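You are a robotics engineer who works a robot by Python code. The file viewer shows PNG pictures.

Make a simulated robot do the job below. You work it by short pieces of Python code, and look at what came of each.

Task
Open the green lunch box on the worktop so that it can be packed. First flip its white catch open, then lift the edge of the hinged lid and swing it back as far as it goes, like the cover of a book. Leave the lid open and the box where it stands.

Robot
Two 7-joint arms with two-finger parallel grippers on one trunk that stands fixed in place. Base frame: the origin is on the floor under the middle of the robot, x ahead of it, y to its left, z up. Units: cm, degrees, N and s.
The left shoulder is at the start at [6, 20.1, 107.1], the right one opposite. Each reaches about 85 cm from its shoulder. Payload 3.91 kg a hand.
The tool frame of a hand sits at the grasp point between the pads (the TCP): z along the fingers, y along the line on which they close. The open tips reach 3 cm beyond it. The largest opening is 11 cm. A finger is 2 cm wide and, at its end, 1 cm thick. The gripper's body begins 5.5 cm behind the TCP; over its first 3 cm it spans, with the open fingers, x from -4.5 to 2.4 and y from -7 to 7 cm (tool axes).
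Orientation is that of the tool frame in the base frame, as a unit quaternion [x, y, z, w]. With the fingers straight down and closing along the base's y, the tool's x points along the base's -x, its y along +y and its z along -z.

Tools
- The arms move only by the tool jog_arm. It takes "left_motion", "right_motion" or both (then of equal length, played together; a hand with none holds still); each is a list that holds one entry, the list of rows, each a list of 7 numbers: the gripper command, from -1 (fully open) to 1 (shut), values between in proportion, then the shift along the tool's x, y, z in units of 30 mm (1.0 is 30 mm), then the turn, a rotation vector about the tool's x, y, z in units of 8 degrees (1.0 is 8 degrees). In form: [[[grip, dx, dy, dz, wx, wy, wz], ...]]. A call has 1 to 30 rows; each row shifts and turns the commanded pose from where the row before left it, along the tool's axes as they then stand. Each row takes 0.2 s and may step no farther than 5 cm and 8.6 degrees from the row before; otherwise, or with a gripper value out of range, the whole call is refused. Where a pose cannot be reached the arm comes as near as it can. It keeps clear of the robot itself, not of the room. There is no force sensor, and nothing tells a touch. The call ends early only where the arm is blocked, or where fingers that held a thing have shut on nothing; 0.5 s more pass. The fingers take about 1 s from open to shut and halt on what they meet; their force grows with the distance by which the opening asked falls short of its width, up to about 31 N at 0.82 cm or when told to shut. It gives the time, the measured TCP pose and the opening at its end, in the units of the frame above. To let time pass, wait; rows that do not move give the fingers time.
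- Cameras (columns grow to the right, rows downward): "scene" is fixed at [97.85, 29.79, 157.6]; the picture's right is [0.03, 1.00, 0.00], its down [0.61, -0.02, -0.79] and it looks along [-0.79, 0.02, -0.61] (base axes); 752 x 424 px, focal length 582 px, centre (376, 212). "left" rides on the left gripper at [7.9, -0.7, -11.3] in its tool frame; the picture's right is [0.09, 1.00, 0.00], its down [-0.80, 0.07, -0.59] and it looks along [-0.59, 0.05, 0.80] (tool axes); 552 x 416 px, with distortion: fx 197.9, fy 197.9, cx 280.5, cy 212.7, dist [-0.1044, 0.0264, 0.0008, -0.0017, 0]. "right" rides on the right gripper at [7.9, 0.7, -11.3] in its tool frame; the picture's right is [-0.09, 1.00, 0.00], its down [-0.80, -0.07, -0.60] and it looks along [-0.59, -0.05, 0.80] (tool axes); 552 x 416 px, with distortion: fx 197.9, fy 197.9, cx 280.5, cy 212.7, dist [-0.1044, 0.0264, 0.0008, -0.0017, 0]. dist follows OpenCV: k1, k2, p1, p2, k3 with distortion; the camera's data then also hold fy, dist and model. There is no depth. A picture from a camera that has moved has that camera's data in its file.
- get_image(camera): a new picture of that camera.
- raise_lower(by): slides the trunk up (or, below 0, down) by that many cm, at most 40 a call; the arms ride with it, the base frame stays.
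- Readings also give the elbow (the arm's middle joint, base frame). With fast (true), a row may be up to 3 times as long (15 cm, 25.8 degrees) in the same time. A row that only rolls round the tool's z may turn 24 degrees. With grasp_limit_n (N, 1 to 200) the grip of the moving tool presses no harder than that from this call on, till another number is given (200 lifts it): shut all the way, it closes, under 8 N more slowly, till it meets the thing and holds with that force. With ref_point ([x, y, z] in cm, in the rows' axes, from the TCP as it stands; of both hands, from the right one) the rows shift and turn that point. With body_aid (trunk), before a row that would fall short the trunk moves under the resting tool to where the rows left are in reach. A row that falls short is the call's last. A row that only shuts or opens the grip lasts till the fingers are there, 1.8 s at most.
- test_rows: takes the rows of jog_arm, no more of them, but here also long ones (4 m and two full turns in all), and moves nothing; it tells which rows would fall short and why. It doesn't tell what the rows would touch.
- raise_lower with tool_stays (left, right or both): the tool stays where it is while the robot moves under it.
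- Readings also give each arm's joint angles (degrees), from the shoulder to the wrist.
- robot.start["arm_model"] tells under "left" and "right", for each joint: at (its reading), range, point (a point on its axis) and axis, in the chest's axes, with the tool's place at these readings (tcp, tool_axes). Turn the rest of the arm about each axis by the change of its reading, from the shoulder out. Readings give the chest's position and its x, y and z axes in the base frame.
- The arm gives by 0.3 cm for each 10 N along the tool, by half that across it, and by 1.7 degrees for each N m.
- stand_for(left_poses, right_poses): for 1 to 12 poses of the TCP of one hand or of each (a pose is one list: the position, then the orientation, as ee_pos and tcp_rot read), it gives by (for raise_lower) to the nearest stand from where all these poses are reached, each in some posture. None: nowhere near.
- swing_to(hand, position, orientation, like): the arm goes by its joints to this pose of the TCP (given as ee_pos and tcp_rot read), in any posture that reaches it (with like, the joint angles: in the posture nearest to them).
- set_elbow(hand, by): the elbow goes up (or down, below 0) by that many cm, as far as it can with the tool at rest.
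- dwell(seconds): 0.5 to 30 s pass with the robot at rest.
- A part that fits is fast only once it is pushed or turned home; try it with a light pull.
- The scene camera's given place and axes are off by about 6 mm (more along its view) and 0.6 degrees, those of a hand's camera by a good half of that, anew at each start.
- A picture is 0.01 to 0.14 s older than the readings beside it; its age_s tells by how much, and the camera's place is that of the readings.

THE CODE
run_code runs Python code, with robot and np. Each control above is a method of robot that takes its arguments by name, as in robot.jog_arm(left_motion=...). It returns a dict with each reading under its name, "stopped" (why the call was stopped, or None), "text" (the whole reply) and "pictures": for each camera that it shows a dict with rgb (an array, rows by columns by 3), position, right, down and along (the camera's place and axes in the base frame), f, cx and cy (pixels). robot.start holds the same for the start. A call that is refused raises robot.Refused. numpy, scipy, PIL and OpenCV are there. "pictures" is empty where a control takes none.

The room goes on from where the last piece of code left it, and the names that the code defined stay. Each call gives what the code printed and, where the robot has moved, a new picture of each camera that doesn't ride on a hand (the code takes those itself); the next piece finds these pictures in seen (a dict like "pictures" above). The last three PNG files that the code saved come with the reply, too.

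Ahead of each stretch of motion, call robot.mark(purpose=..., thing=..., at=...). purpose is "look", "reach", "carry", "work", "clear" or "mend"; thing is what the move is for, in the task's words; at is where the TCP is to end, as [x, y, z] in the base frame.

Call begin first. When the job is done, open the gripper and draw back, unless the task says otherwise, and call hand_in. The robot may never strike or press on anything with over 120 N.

Request:
begin()

```text
The code runs in /workdir/runs/start0.
clock: 0.0
left_ee_pos: [24.96, 37.01, 124.55]
left_tcp_rot: [0.0, 1.0, 0.0, -0.001]
left_opening: 11.03
left_joint angles: [54.9, -22.5, 26.5, 91.0, -7.7, 99.3, -31.3]
left_elbow: [-1.43, 21.01, 140.17]
right_ee_pos: [37.76, 0.39, 117.86]
right_tcp_rot: [0.0, 1.0, 0.0, -0.001]
right_opening: 10.98
right_joint angles: [-58.8, 24.8, -22.0, 82.6, -6.7, 86.7, 38.8]
right_elbow: [13.33, -19.44, 139.94]
trunk travel left (down, up): [-51.5, 7.5]
chest position: [0.11, -0.02, 107.15]
chest axes: [[1.0, -0.0002, -0.0009], [0.0002, 1.0, -0.0006], [0.0009, 0.0006, 1.0]]
at 0 s; pictures: scene
```

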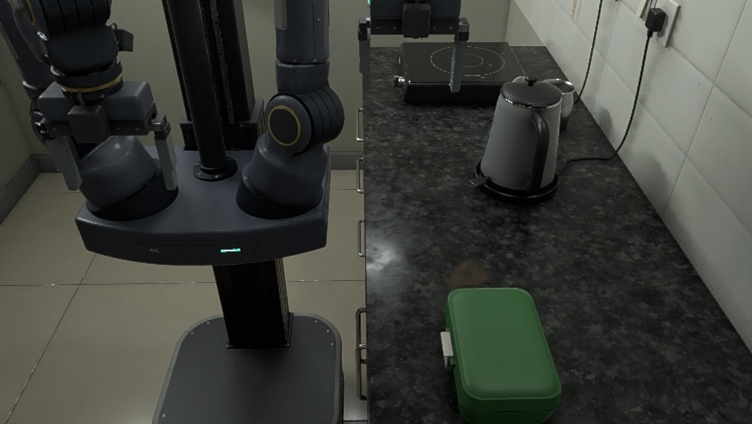

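```python
from PIL import Image
import cv2
print(robot.start.keys())
print(robot.start['arm_model'])
P={}
for c in ['scene','left','right']:
    r=robot.get_image(camera=c)
    p=r['pictures'][c]; P[c]=p
    print(c,{k:v for k,v in p.items() if k!='rgb'})
    im=Image.fromarray(p['rgb']); im=im.resize((im.width*2,im.height*2),Image.LANCZOS); im.save(c+'.png')
```

```text
dict_keys(['stopped', 'text', 'clock', 'left_ee_pos', 'left_tcp_rot', 'left_opening', 'left_joint angles', 'left_elbow', 'right_ee_pos', 'right_tcp_rot', 'right_opening', 'right_joint angles', 'right_elbow', 'trunk travel left (down, up)', 'chest position', 'chest axes', 'pictures', 'arm_model'])
{'left': {'at': [54.91, -22.53, 26.45, 90.96, -7.69, 99.31, -31.3], 'range': [[-129.0, 129.0], [-84.0, 118.0], [-147.0, 147.0], [2.0, 152.0], [-164.0, 164.0], [-115.0, 115.0], [-172.0, 172.0]], 'point': [[5.92, 14.56, -15.08], [5.91, 20.07, 0.04], [3.66, 20.29, 9.93], [-1.57, 20.8, 33.0], [6.85, 25.92, 34.62], [24.74, 36.78, 38.07], [24.75, 36.79, 31.07]], 'axis': [[-0.0008, 0.3423, 0.9396], [-0.8181, 0.5401, -0.1975], [0.2211, -0.0216, -0.975], [-0.496, 0.8583, -0.1315], [-0.8433, -0.5122, -0.1627], [-0.5192, 0.8546, 0.0006], [-0.0004, -0.0009, 1.0]], 'slides': [False, False, False, False, False, False, False], 'tcp': [24.75, 36.8, 17.57], 'tool_axes': [[-1.0, 0.0004, -0.0004], [0.0004, 1.0, 0.0009], [0.0004, 0.0009, -1.0]]}, 'right': {'at': [-58.84, 24.75, -21.98, 82.61, -6.73, 86.73, 38.83], 'range': [[-129.0, 129.0], [-84.0, 118.0], [-147.0, 147.0], [2.0, 152.0], [-164.0, 164.0], [-115.0, 115.0], [-172.0, 172.0]], 'point': [[5.92, -14.68, -15.1], [5.91, -20.21, 0.01], [8.09, -19.96, 9.91], [13.2, -19.38, 33.01], [20.96, -13.13, 32.45], [37.46, 0.15, 31.26], [37.47, 0.16, 24.26]], 'axis': [[0.0008, 0.3435, -0.9392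], [-0.8559, 0.486, 0.177], [0.2158, 0.0245, 0.9761], [-0.6177, 0.7777, 0.117], [0.7777, 0.6261, -0.0559], [-0.6271, 0.7789, 0.0001], [0.0008, 0.0008, -1.0]], 'slides': [False, False, False, False, False, False, False], 'tcp': [37.48, 0.17, 10.76], 'tool_axes': [[-1.0, -0.0001, -0.0008], [-0.0001, 1.0, 0.0008], [0.0008, 0.0008, -1.0]]}}
scene {'position': array([ 97.85,  29.79, 157.6 ]), 'right': array([0.0306, 0.9995, 0.    ]), 'down': array([ 0.6139, -0.0188, -0.7892]), 'along': array([-0.7888,  0.0241, -0.6142]), 'f': 582.5, 'cx': 376.0, 'cy': 212.0, 'age_s': 0.1}
left {'position': array([ 17.05,  36.27, 135.9 ]), 'right': array([-0.0871,  0.9962, -0.002 ]), 'down': array([0.8014, 0.0713, 0.5938]), 'along': array([ 0.5916,  0.0501, -0.8046]), 'f': 197.9, 'cx': 280.5, 'cy': 212.7, 'fy': 197.9, 'dist': array([-0.1044,  0.0264,  0.0008, -0.0017,  0.    ]), 'model': 'radial', 'age_s': 0.095}
right {'position': array([ 29.91,   0.95, 129.19]), 'right': array([ 0.0867,  0.9962, -0.001 ]), 'down': array([ 0.8008, -0.069 ,  0.595 ]), 'along': array([ 0.5926, -0.0524, -0.8037]), 'f': 197.9, 'cx': 280.5, 'cy': 212.7, 'fy': 197.9, 'dist': array([-0.1044,  0.0264,  0.0008, -0.0017,  0.    ]), 'model': 'radial', 'age_s': 0.106}
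at 0 s; pictures: scene.png, left.png, right.png
```

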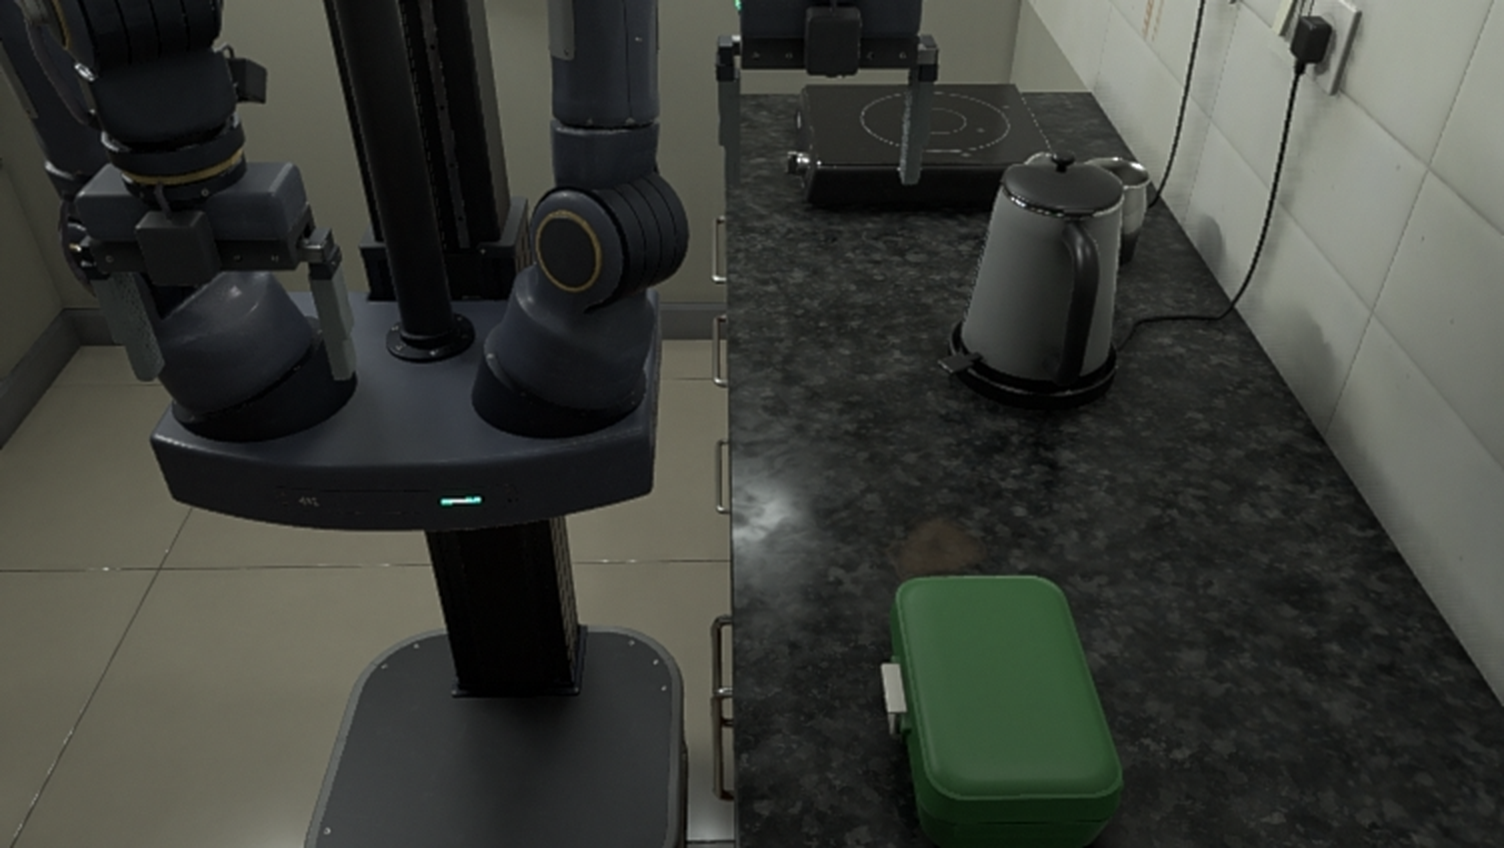

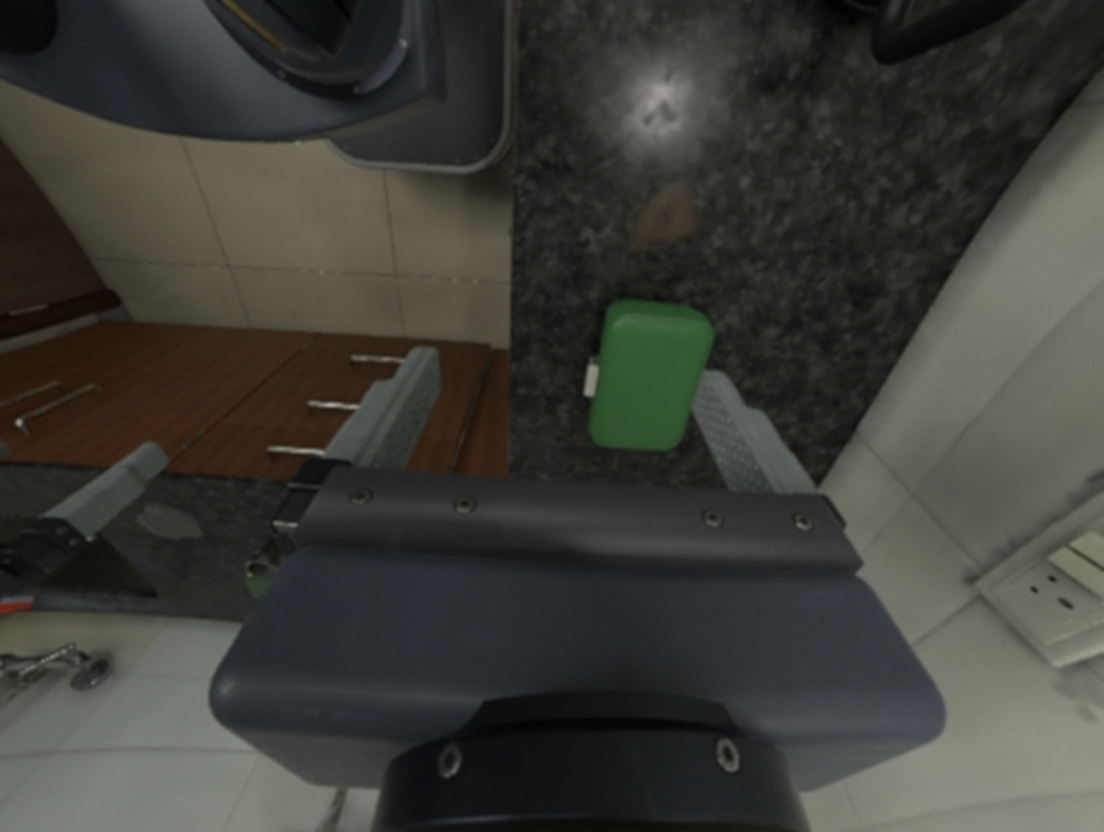

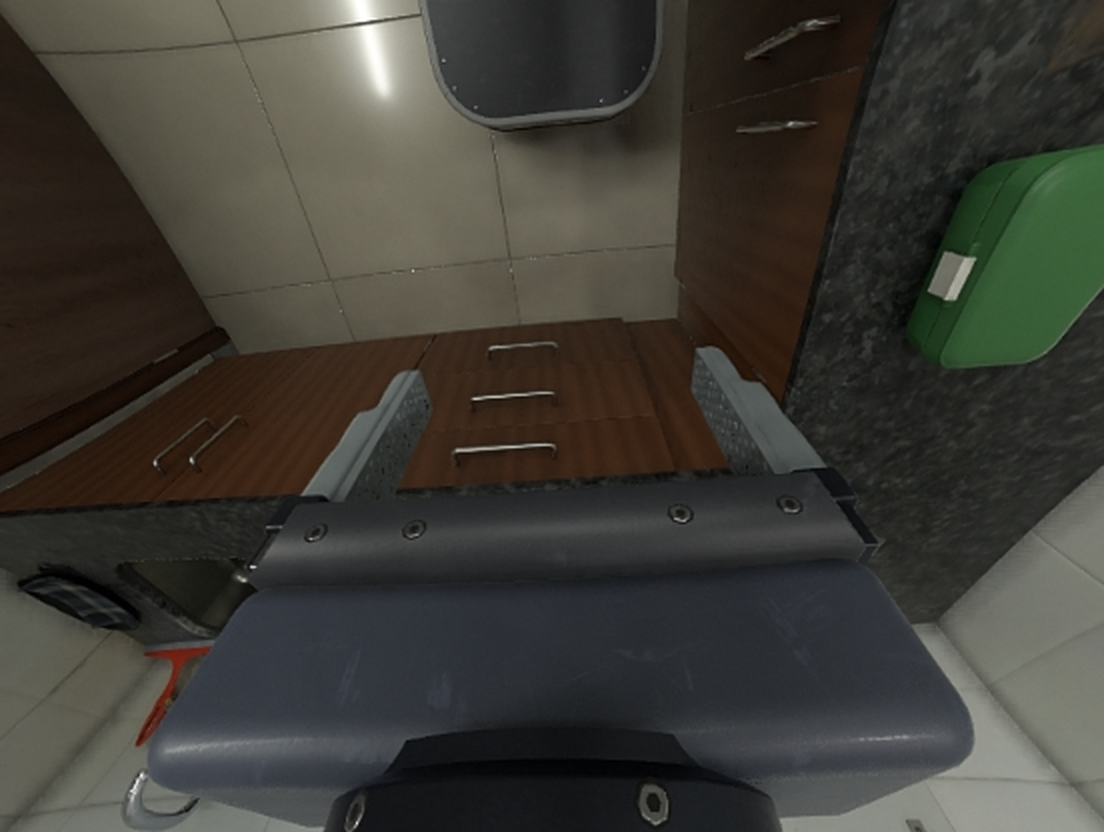

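```python
def crop(p,box,s,name,gamma=1.0):
    a=p['rgb']
    if gamma!=1: a=(255*(a/255.)**gamma).astype(np.uint8)
    im=Image.fromarray(a).crop(box); im=im.resize((im.width*s,im.height*s),Image.BICUBIC); im.save(name)
def avg(c,n=6):
    ps=[robot.get_image(camera=c)['pictures'][c] for i in range(n)]
    p=dict(ps[-1]); p['rgb']=np.mean([q['rgb'].astype(float) for q in ps],0).round().astype(np.uint8); return p
P0={c:avg(c) for c in ['scene','left','right']}
crop(P0['scene'],(420,274,580,424),7,'a.png',0.7)
crop(P0['left'],(280,140,370,235),11,'b.png',0.7)
crop(P0['right'],(440,60,552,195),8,'c.png',0.7)
```

```text
at 0 s; pictures: a.png, b.png, c.png
```

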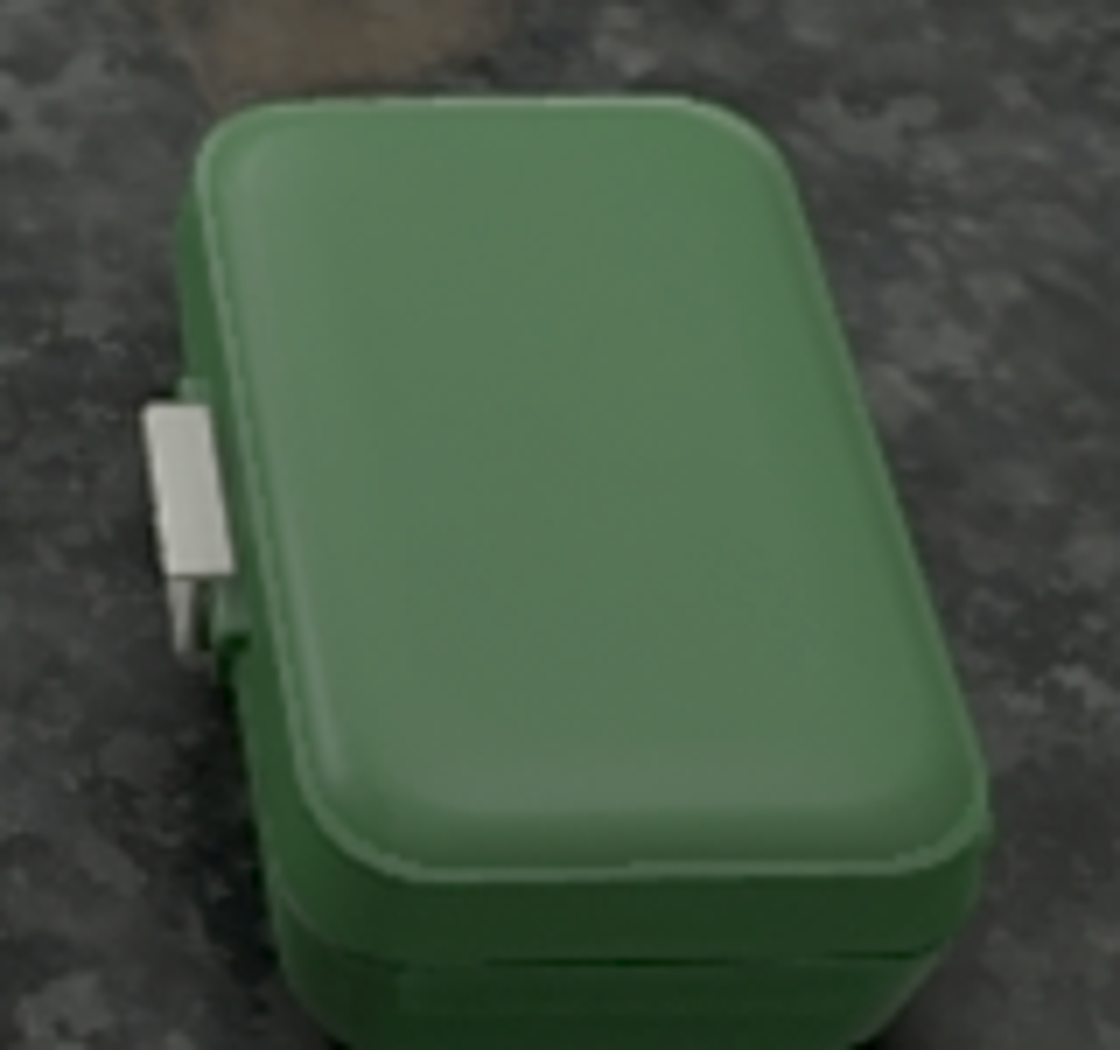

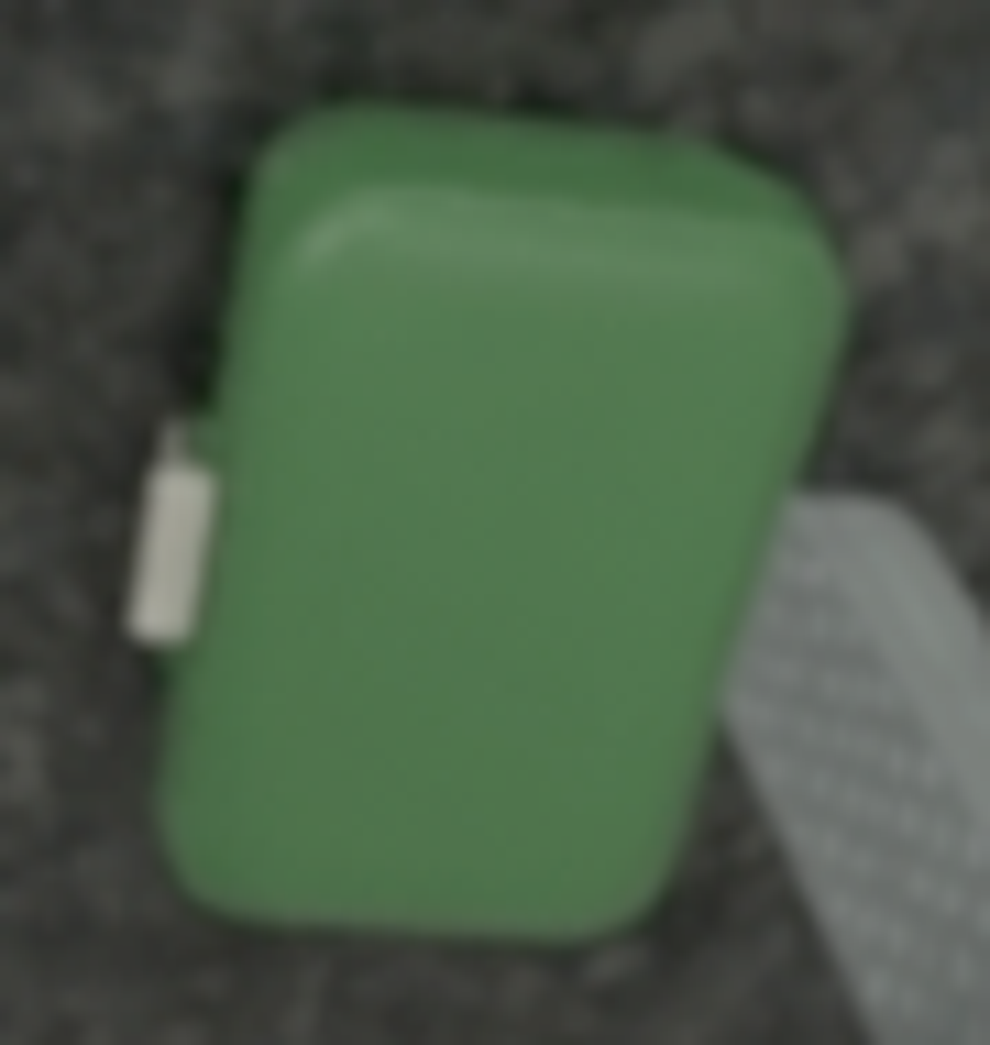

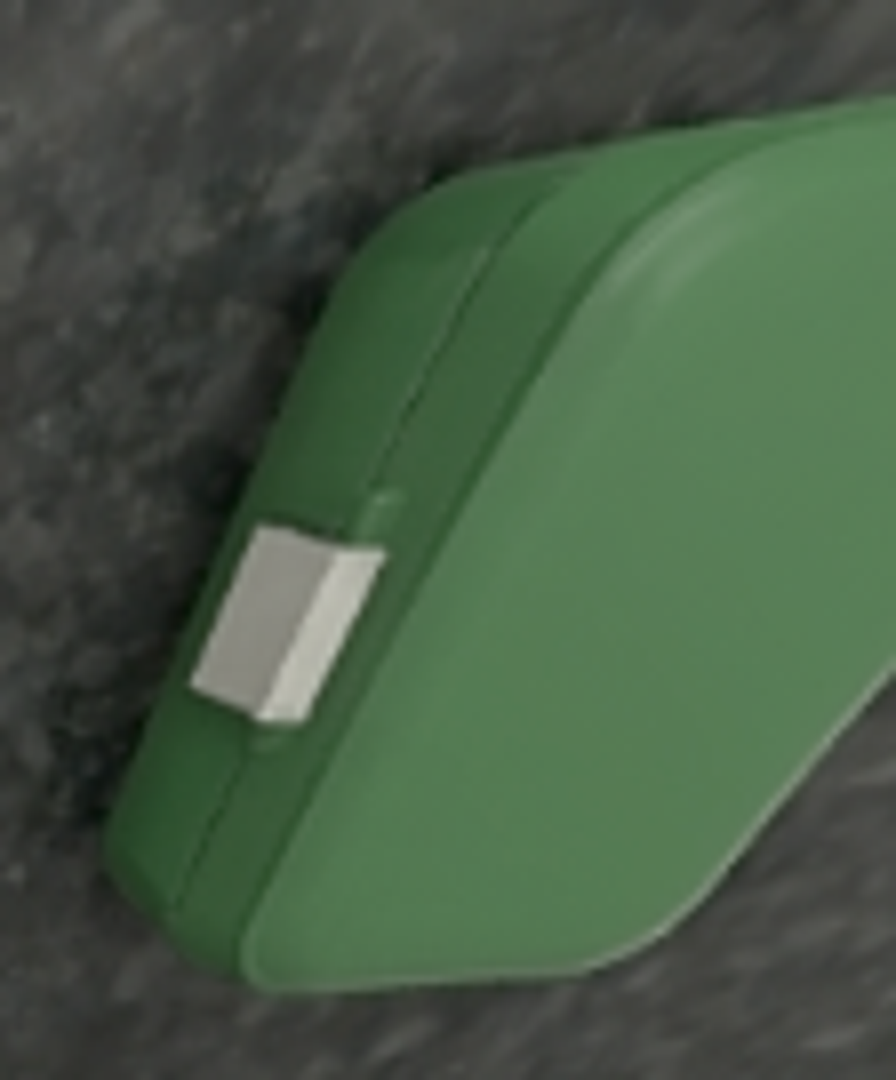

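```python
from scipy.spatial.transform import Rotation as Rot
from scipy.optimize import least_squares
np.set_printoptions(precision=2,suppress=True,linewidth=150)
def camR(p): return np.stack([p['right'],p['down'],p['along']],1)
def ray(p,u,v):
    if 'dist' in p and p['dist'] is not None:
        K=np.array([[p['f'],0,p['cx']],[0,p.get('fy',p['f']),p['cy']],[0,0,1]])
        x,y=cv2.undistortPointsIter(np.array([[[u,v]]],float),K,np.array(p['dist'],float),None,None,(3,100,1e-9))[0,0]
    else: x,y=(u-p['cx'])/p['f'],(v-p['cy'])/p['f']
    d=camR(p)@np.array([x,y,1]); return np.array(p['position'],float),d/np.linalg.norm(d)
def proj(p,X):
    X=np.atleast_2d(X); c=(X-p['position'])@camR(p); x=c[:,0]/c[:,2]; y=c[:,1]/c[:,2]
    if 'dist' in p and p['dist'] is not None:
        k1,k2,p1,p2,k3=p['dist']; r2=x*x+y*y; k=1+k1*r2+k2*r2**2+k3*r2**3
        x,y=x*k+2*p1*x*y+p2*(r2+2*x*x), y*k+p1*(r2+2*y*y)+2*p2*x*y
    return np.stack([p['cx']+p['f']*x,p['cy']+p.get('fy',p['f'])*y],1)
def tri(obs):
    A=np.zeros((3,3));b=np.zeros(3);rs=[]
    for p,u,v in obs:
        o,d=ray(p,u,v);M=np.eye(3)-np.outer(d,d);A+=M;b+=M@o;rs.append((o,M))
    X=np.linalg.solve(A,b); return X,np.array([np.linalg.norm(M@(X-o)) for o,M in rs])
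def onz(p,u,v,z):
    o,d=ray(p,u,v); return o+d*(z-o[2])/d[2]
S=lambda x,y:(P0['scene'],420+x/7-.5,274+y/7-.5)
L=lambda x,y:(P0['left'],280+x/11-.5,140+y/11-.5)
R=lambda x,y:(P0['right'],440+x/8-.5,60+y/8-.5)
pts={'top in -x':[S(209,403),L(217,470),R(387,550)],
'top out -x':[S(143,404),L(152,463),R(338,545)],
'top in +x':[S(234,574),L(190,645),R(303,723)],
'top out +x':[S(167,576),L(125,638),R(254,720)],
'bot out +x':[S(177,652),R(190,685)],
'bot out -x':[L(165,420),R(260,524)],
'tab out -x':[S(180,380),R(375,492)],
'tab out +x':[S(217,637),R(250,745)],
}
for k,o in pts.items():
    print(k,*tri(o))
    if len(o)==3: print('   ',tri(o[:2])[0],tri(o[1:])[0],tri([o[0],o[2]])[0])
```

```text
top in -x [40.75 42.68 90.01] [0.35 0.47 0.5 ]
    [40.46 42.8  90.15] [41.28 43.32 88.93] [40.93 42.26 90.35]
top out -x [40.65 41.23 90.  ] [0.27 0.36 0.38]
    [40.44 41.32 90.12] [41.06 41.69 89.17] [40.78 40.91 90.26]
top in +x [45.35 42.61 90.18] [0.33 0.49 0.4 ]
    [45.17 42.73 90.41] [45.95 43.25 89.17] [45.37 42.22 90.37]
top out +x [45.28 41.14 90.14] [0.24 0.34 0.33]
    [45.16 41.24 90.36] [45.73 41.56 89.37] [45.27 40.87 90.24]
bot out +x [45.18 41.23 87.55] [0.28 0.28]
bot out -x [41.27 42.19 86.2 ] [0.03 0.03]
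tab out -x [39.68 41.85 89.67] [0.25 0.25]
tab out +x [46.27 41.82 89.53] [0.2 0.2]
at 0 s; pictures: none, as the robot has not moved
```

```python
def ortho(p,z,xr=(15,70),yr=(25,75),s=10,gamma=0.6):
    xs=np.arange(xr[0],xr[1],1/s); ys=np.arange(yr[0],yr[1],1/s)
    X,Y=np.meshgrid(xs,ys,indexing='ij')
    uv=proj(p,np.stack([X.ravel(),Y.ravel(),np.full(X.size,z)],1)).astype(np.float32)
    a=cv2.remap(p['rgb'],uv[:,0].reshape(X.shape),uv[:,1].reshape(X.shape),cv2.INTER_CUBIC)
    return (255*(a/255.)**gamma).astype(np.uint8)
Image.fromarray(np.hstack([ortho(P0[c],84) for c in P0])).save('a.png')
for z in np.arange(81,88,0.5):
    a=ortho(P0['scene'],z,(18,32),(36,62))[:,:,0].astype(np.float32); b=ortho(P0['left'],z,(15,35),(33,65))[:,:,0].astype(np.float32)
    hp=lambda a:cv2.GaussianBlur(a,(0,0),3)-cv2.GaussianBlur(a,(0,0),15)
    m=cv2.matchTemplate(hp(b),hp(a),cv2.TM_CCOEFF_NORMED); i=np.unravel_index(m.argmax(),m.shape); print(z,m.max().round(2),(np.array(i)-30)/10)
for z in (91,91.5,92):
    print(z,[onz(*S(*q),z) for q in [(205,200),(298,750),(430,880),(880,872),(980,770),(800,200),(330,100),(680,97)]])
for z in (89,89.3):
    print(z,[onz(*S(*q),z) for q in [(410,963),(860,957),(275,880),(175,240)]])
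```

```text
81.0 0.17 [0.5 0.3]
81.5 0.26 [3.  0.5]
82.0 0.49 [3.  0.5]
82.5 0.51 [2.5 0.5]
83.0 0.53 [1.9 0.5]
83.5 0.55 [1.3 0.5]
84.0 0.56 [0.7 0.5]
84.5 0.59 [0.2 0.5]
85.0 0.62 [-0.4  0.5]
85.5 0.63 [-1.   0.5]
86.0 0.64 [-1.5  0.5]
86.5 0.64 [-2.1  0.5]
87.0 0.62 [-2.6  0.5]
87.5 0.56 [-3.   0.5]
91 [array([35.43, 43.  , 91.  ]), array([49.91, 42.94, 91.  ]), array([52.88, 44.99, 91.  ]), array([52.97, 53.5 , 91.  ]), array([50.77, 56.02, 91.  ]), array([35.83, 56.2 , 91.  ]), array([32.43, 46.25, 91.  ]), array([32.58, 54.24, 91.  ])]
91.5 [array([35.9 , 42.91, 91.5 ]), array([50.27, 42.84, 91.5 ]), array([53.22, 44.88, 91.5 ]), array([53.3 , 53.32, 91.5 ]), array([51.13, 55.82, 91.5 ]), array([36.3, 56. , 91.5]), array([32.92, 46.13, 91.5 ]), array([33.07, 54.06, 91.5 ])]
92 [array([36.37, 42.81, 92.  ]), array([50.63, 42.74, 92.  ]), array([53.56, 44.76, 92.  ]), array([53.64, 53.15, 92.  ]), array([51.48, 55.63, 92.  ]), array([36.76, 55.8 , 92.  ]), array([33.41, 46.  , 92.  ]), array([33.56, 53.88, 92.  ])]
89 [array([53.33, 44.75, 89.  ]), array([53.46, 53.35, 89.  ]), array([51.44, 42.45, 89.  ]), array([34.76, 42.56, 89.  ])]
89.3 [array([53.53, 44.69, 89.3 ]), array([53.66, 53.25, 89.3 ]), array([51.64, 42.39, 89.3 ]), array([35.03, 42.51, 89.3 ])]
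at 0 s; pictures: a.png
```

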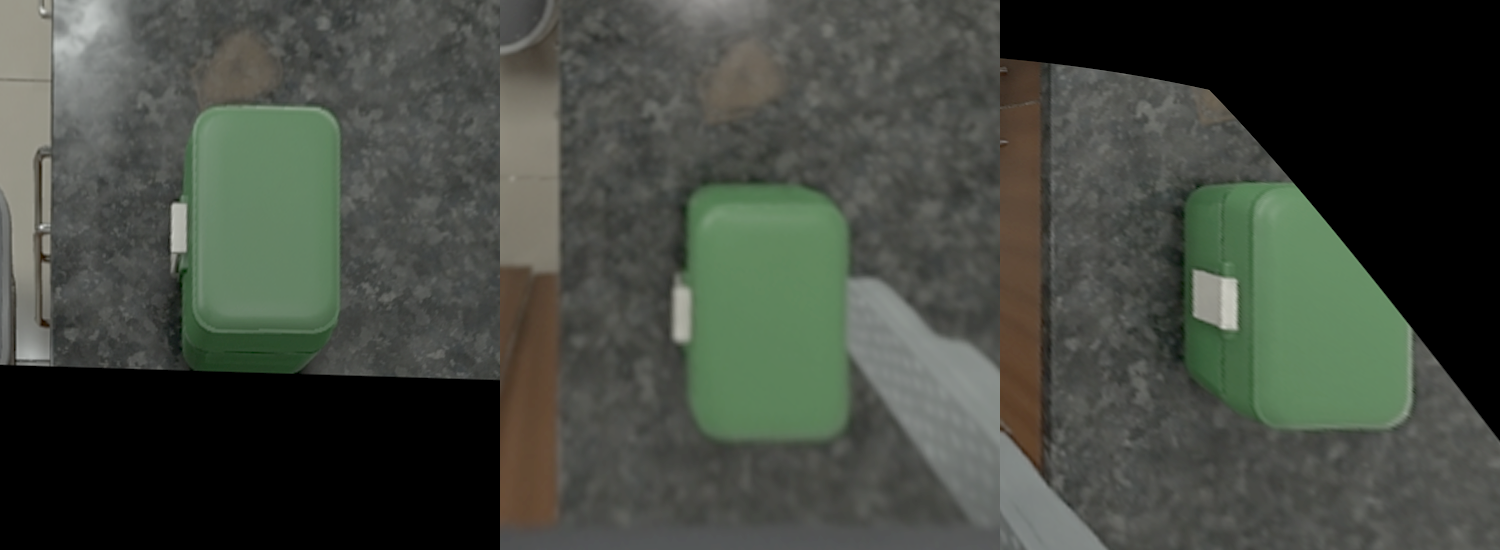

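```python
P0s=avg('scene',16)
crop(P0s,(432,322,468,380),20,'a.png',0.5)
crop(P0['right'],(455,112,500,162),20,'b.png',0.6)
crop(P0['left'],(285,170,310,206),28,'c.png',0.6)
```

```text
at 0 s; pictures: a.png, b.png, c.png
```

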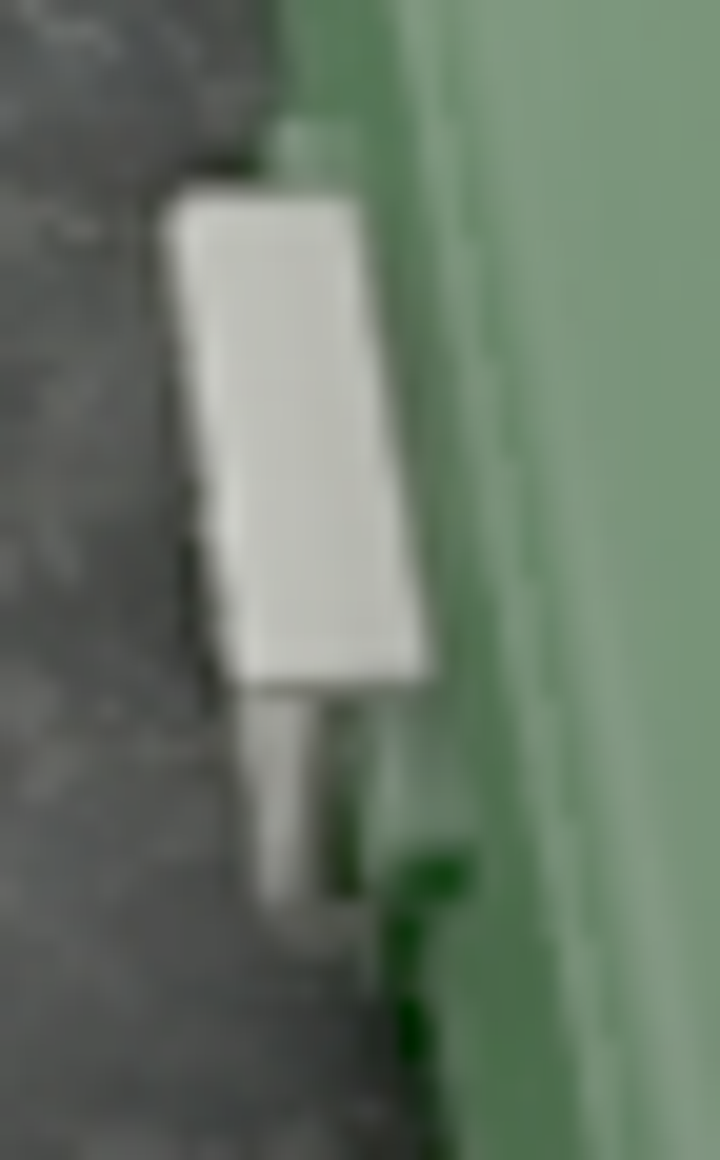

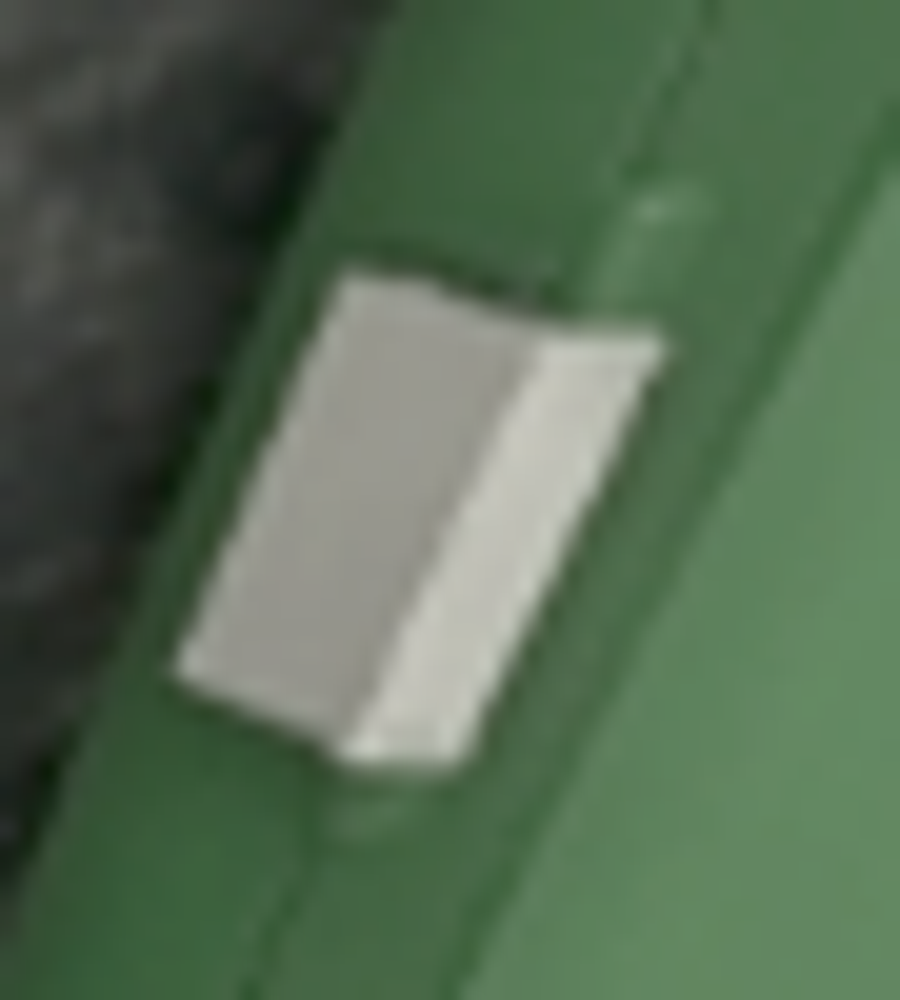

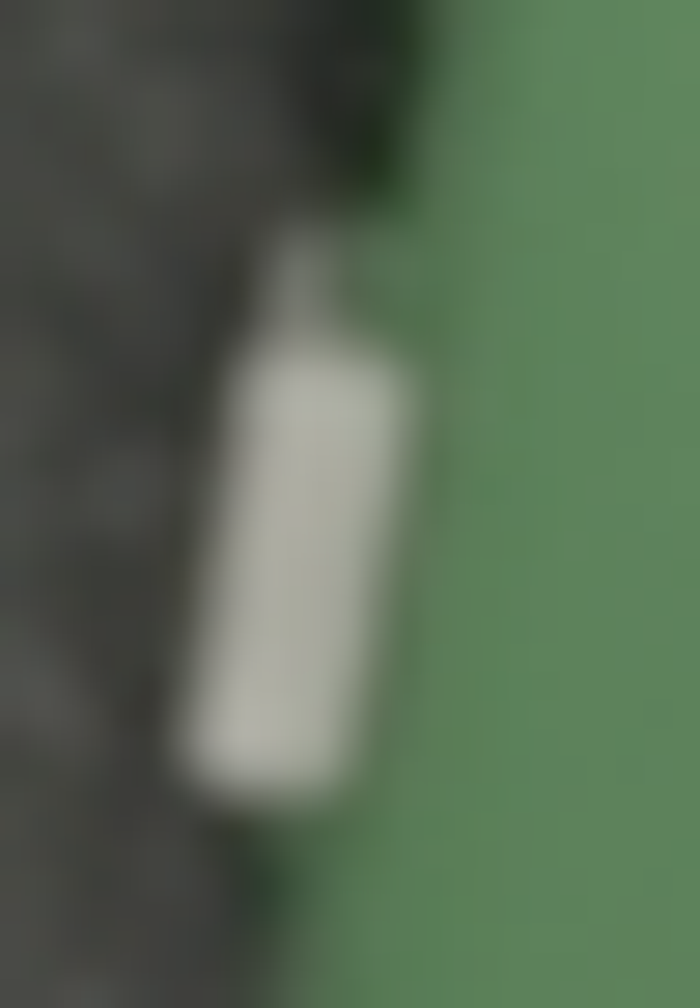

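```python
from scipy.spatial.transform import Slerp
def Rphi(phi,yaw=0):
    f=np.radians(phi)
    return Rot.from_euler('z',yaw,degrees=True)*Rot.from_matrix(np.array([[0,np.cos(f),np.sin(f)],[1,0,0],[0,np.sin(f),-np.cos(f)]]).T)
G=lambda w: float(np.clip(1-2*w/11.,-1,1))
def rows_of(p0,R0,poses):
    rows=[]
    for p,Rr,g in poses:
        d=R0.inv().apply(np.array(p)-p0)/3; w=np.degrees((R0.inv()*Rr).as_rotvec())/8
        rows.append([float(g)]+d.tolist()+w.tolist()); p0,R0=np.array(p),Rr
    return rows
last=robot.start
cur=lambda:(np.array(last['left_ee_pos'],float),Rot.from_quat(last['left_tcp_rot']))
def tcp_for(pt,Rr,off): return np.array(pt)-Rr.apply(off)
Rx=lambda a:Rot.from_euler('x',a,degrees=True)
p0,R0=cur()
Hc=np.array([43,41.5,87.5]); Hl=np.array([43,56.4,89.1])
Rg=Rphi(-12); pg=tcp_for([43,41.7,89.6],Rg,[1,0,1.6])
poses=[(pg+[0,0,5],Rg,0),(pg,Rg,0)]
for th in (30,60,80): poses.append((Hc+Rx(th).apply(pg-Hc),Rx(th)*Rg,0))
T=np.array([43,42.3,89.4])
for al,ph in [(0,75),(30,60),(60,45),(90,30),(120,15),(150,0),(180,-12)]:
    poses.append((tcp_for(Hl+Rx(-al).apply(T-Hl),Rphi(ph),[0.45,0,2.7]),Rphi(ph),0))
for q in poses: print(q[0])
r=robot.test_rows(left_motion=[rows_of(p0,R0,poses)]); print(r['text'])
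print(onz(P0['scene'],751,358,84.5),onz(P0['scene'],545,46,84.5),onz(P0['scene'],368,400,84.5))
crop(P0['right'],(330,160,430,250),10,'a.png',0.8)
crop(P0['scene'],(340,0,490,110),8,'b.png',0.6)
crop(P0['scene'],(20,60,200,210),6,'c.png',0.6)
```

```text
[43.   41.05 96.37]
[43.   41.05 91.37]
[43.   39.18 90.63]
[43.   37.92 89.05]
[43.   37.61 87.73]
[43.   39.58 89.66]
[43.   41.78 97.37]
[ 43.    47.38 103.05]
[ 43.    54.96 105.31]
[ 43.    62.58 103.65]
[43.   68.31 98.59]
[43.   70.62 91.53]
left hand would fall short: row 12 (row 12: joint 4 at its end (1 is at the shoulder); short by 1.3 cm and 2.0 degrees; no clear posture reaches the last pose from here; it does with the tool turned by [30.0, 0.0, 0.0] degrees about the base axes; with body_aid the robot looks for a place from which the rows are in reach)
[42.46 89.46 84.5 ] [-81.45  89.77  84.5 ] [48.12 30.15 84.5 ]
at 0 s; pictures: scene, a.png, b.png, c.png
```

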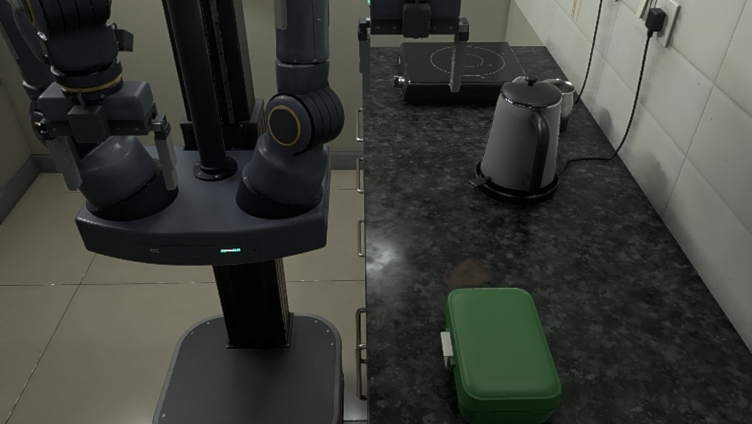

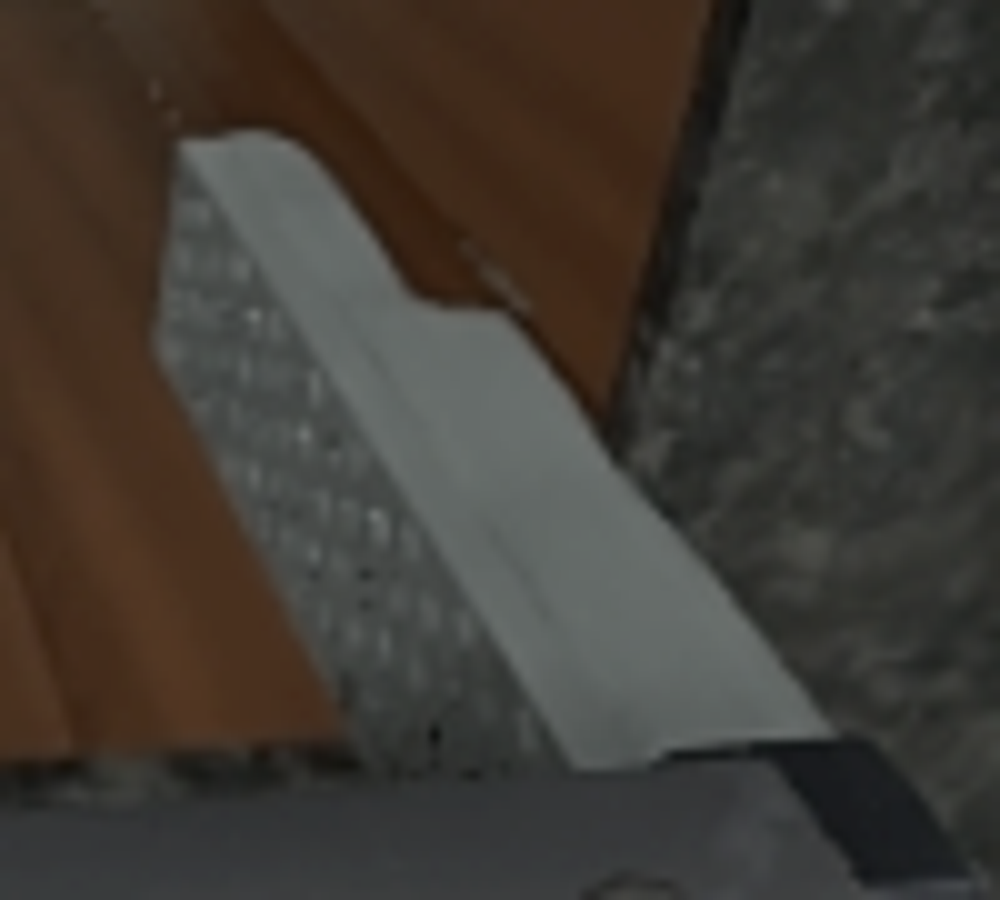

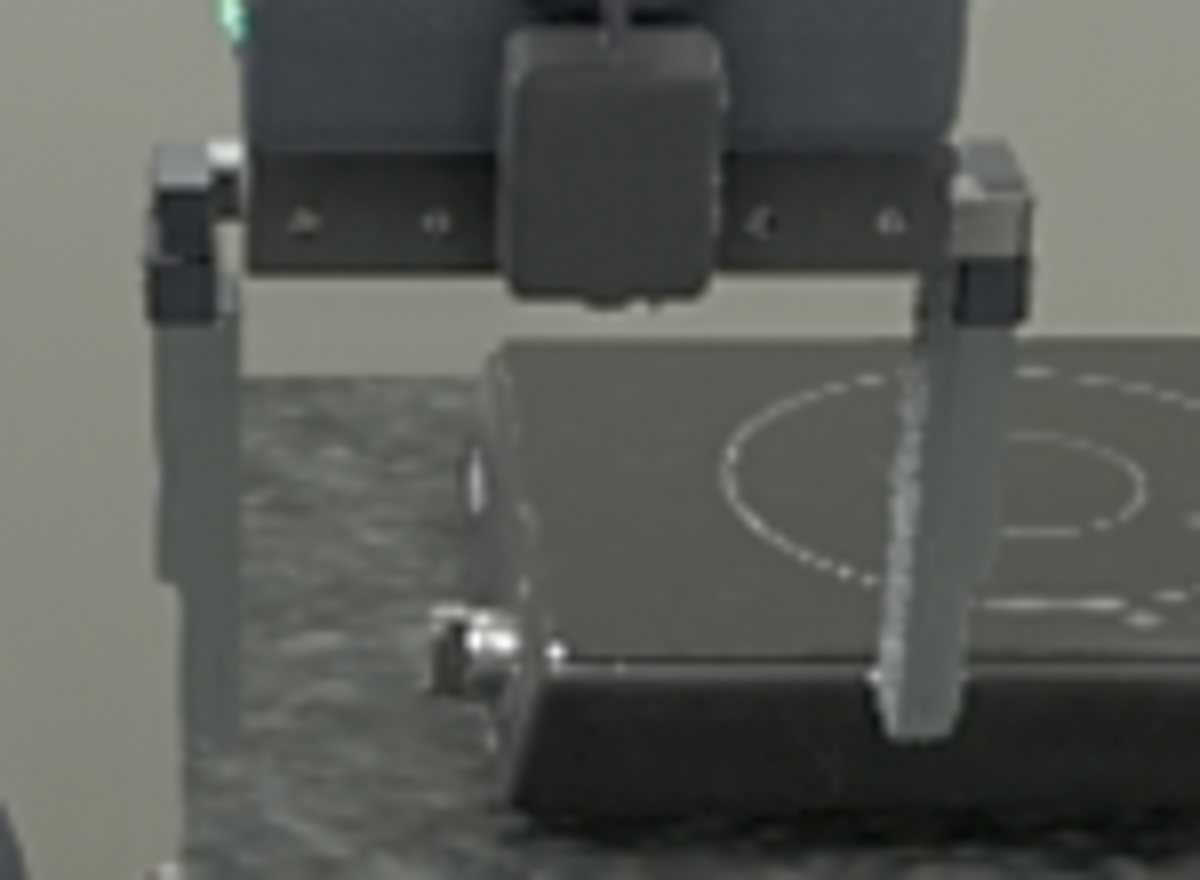

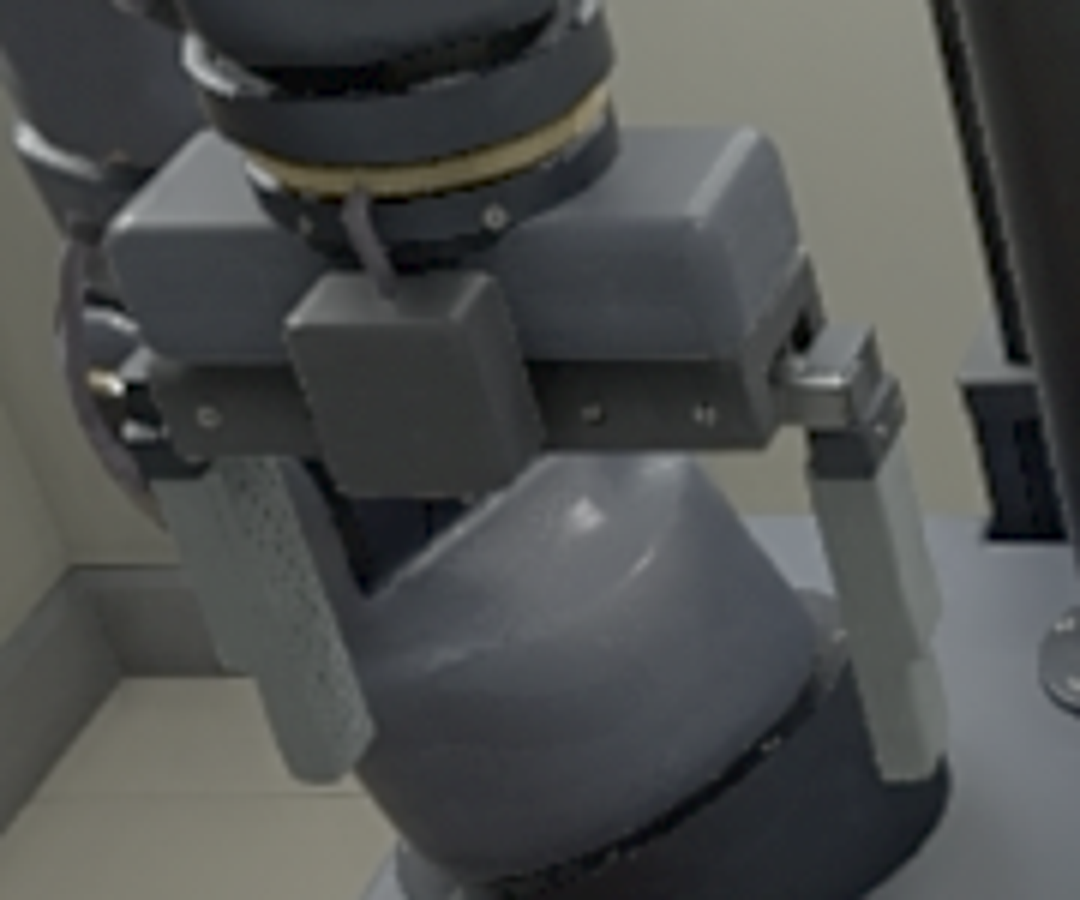

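```python
def prof(n,a=0.25):
    t=(np.arange(n)+.5)/n; v=np.minimum(1,np.minimum(t,1-t)/a); return np.cumsum(v)/v.sum()
def line(p0,R0,p1,R1,g0,g1,n,a=0.25):
    sl=Slerp([0,1],Rot.concatenate([R0,R1]))
    return [(p0+(np.array(p1)-p0)*s,sl(min(s,1)),g0+(g1-g0)*s) for s in prof(n,a)]
cmd=cur()
def run(poses,start=None,**kw):
    global last,cmd
    p0,R0=start or cmd
    r=robot.jog_arm(left_motion=[rows_of(p0,R0,poses)],**kw); last=r
    cmd=(np.array(poses[-1][0]),poses[-1][1])
    p,Rr=cur()
    print('stopped',r['stopped'],'t',r['clock'],'pos',p,'err',p-cmd[0],'rot err',np.degrees((Rr*cmd[1].inv()).as_rotvec()),'open',r['left_opening'],'q',r['left_joint angles'],'elbow',r['left_elbow'])
    return r
ppre=np.array([43,38.3,94.5])
robot.mark(purpose='reach',thing='white catch of the lunch box',at=ppre.tolist())
r=run(line(*cmd,ppre,Rg,-1,G(6.4),15)); print(r['text'])
P1={c:avg(c) for c in ['scene','left','right']}; st1=cur()
crop(P1['scene'],(390,250,580,424),6,'a.png',0.7)
crop(P1['left'],(130,60,430,290),4,'b.png',0.8)
crop(P1['right'],(420,60,552,195),8,'c.png',0.7)
```

```text
stopped None t 4.3 pos [42.88 38.07 94.68] err [-0.12 -0.23  0.18] rot err [-0.1   0.08 -0.01] open 6.28 q [46.8, 26.9, 27.4, 95.8, -22.9, 58.9, -100.5] elbow [16.58, 40.71, 131.61]
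clock: 4.3
left_ee_pos: [42.88, 38.07, 94.68]
left_tcp_rot: [0.703, 0.703, -0.075, 0.074]
left_opening: 6.28
left_joint angles: [46.8, 26.9, 27.4, 95.8, -22.9, 58.9, -100.5]
left_elbow: [16.58, 40.71, 131.61]
right_ee_pos: [37.67, 0.44, 117.78]
right_tcp_rot: [0.0, 1.0, -0.001, -0.001]
right_opening: 10.98
right_joint angles: [-58.9, 24.7, -22.0, 82.7, -6.7, 86.8, 38.9]
right_elbow: [13.33, -19.44, 139.94]
left joints allow a turn about the tool's z of: [100.0, -330.0]
trunk travel left (down, up): [-51.5, 7.5]
chest position: [0.08, 0.13, 107.08]
chest axes: [[1.0, 0.0, -0.0015], [0.0, 1.0, -0.0011], [0.0015, 0.0011, 1.0]]
at 4 s; pictures: scene, a.png, b.png, c.png
```

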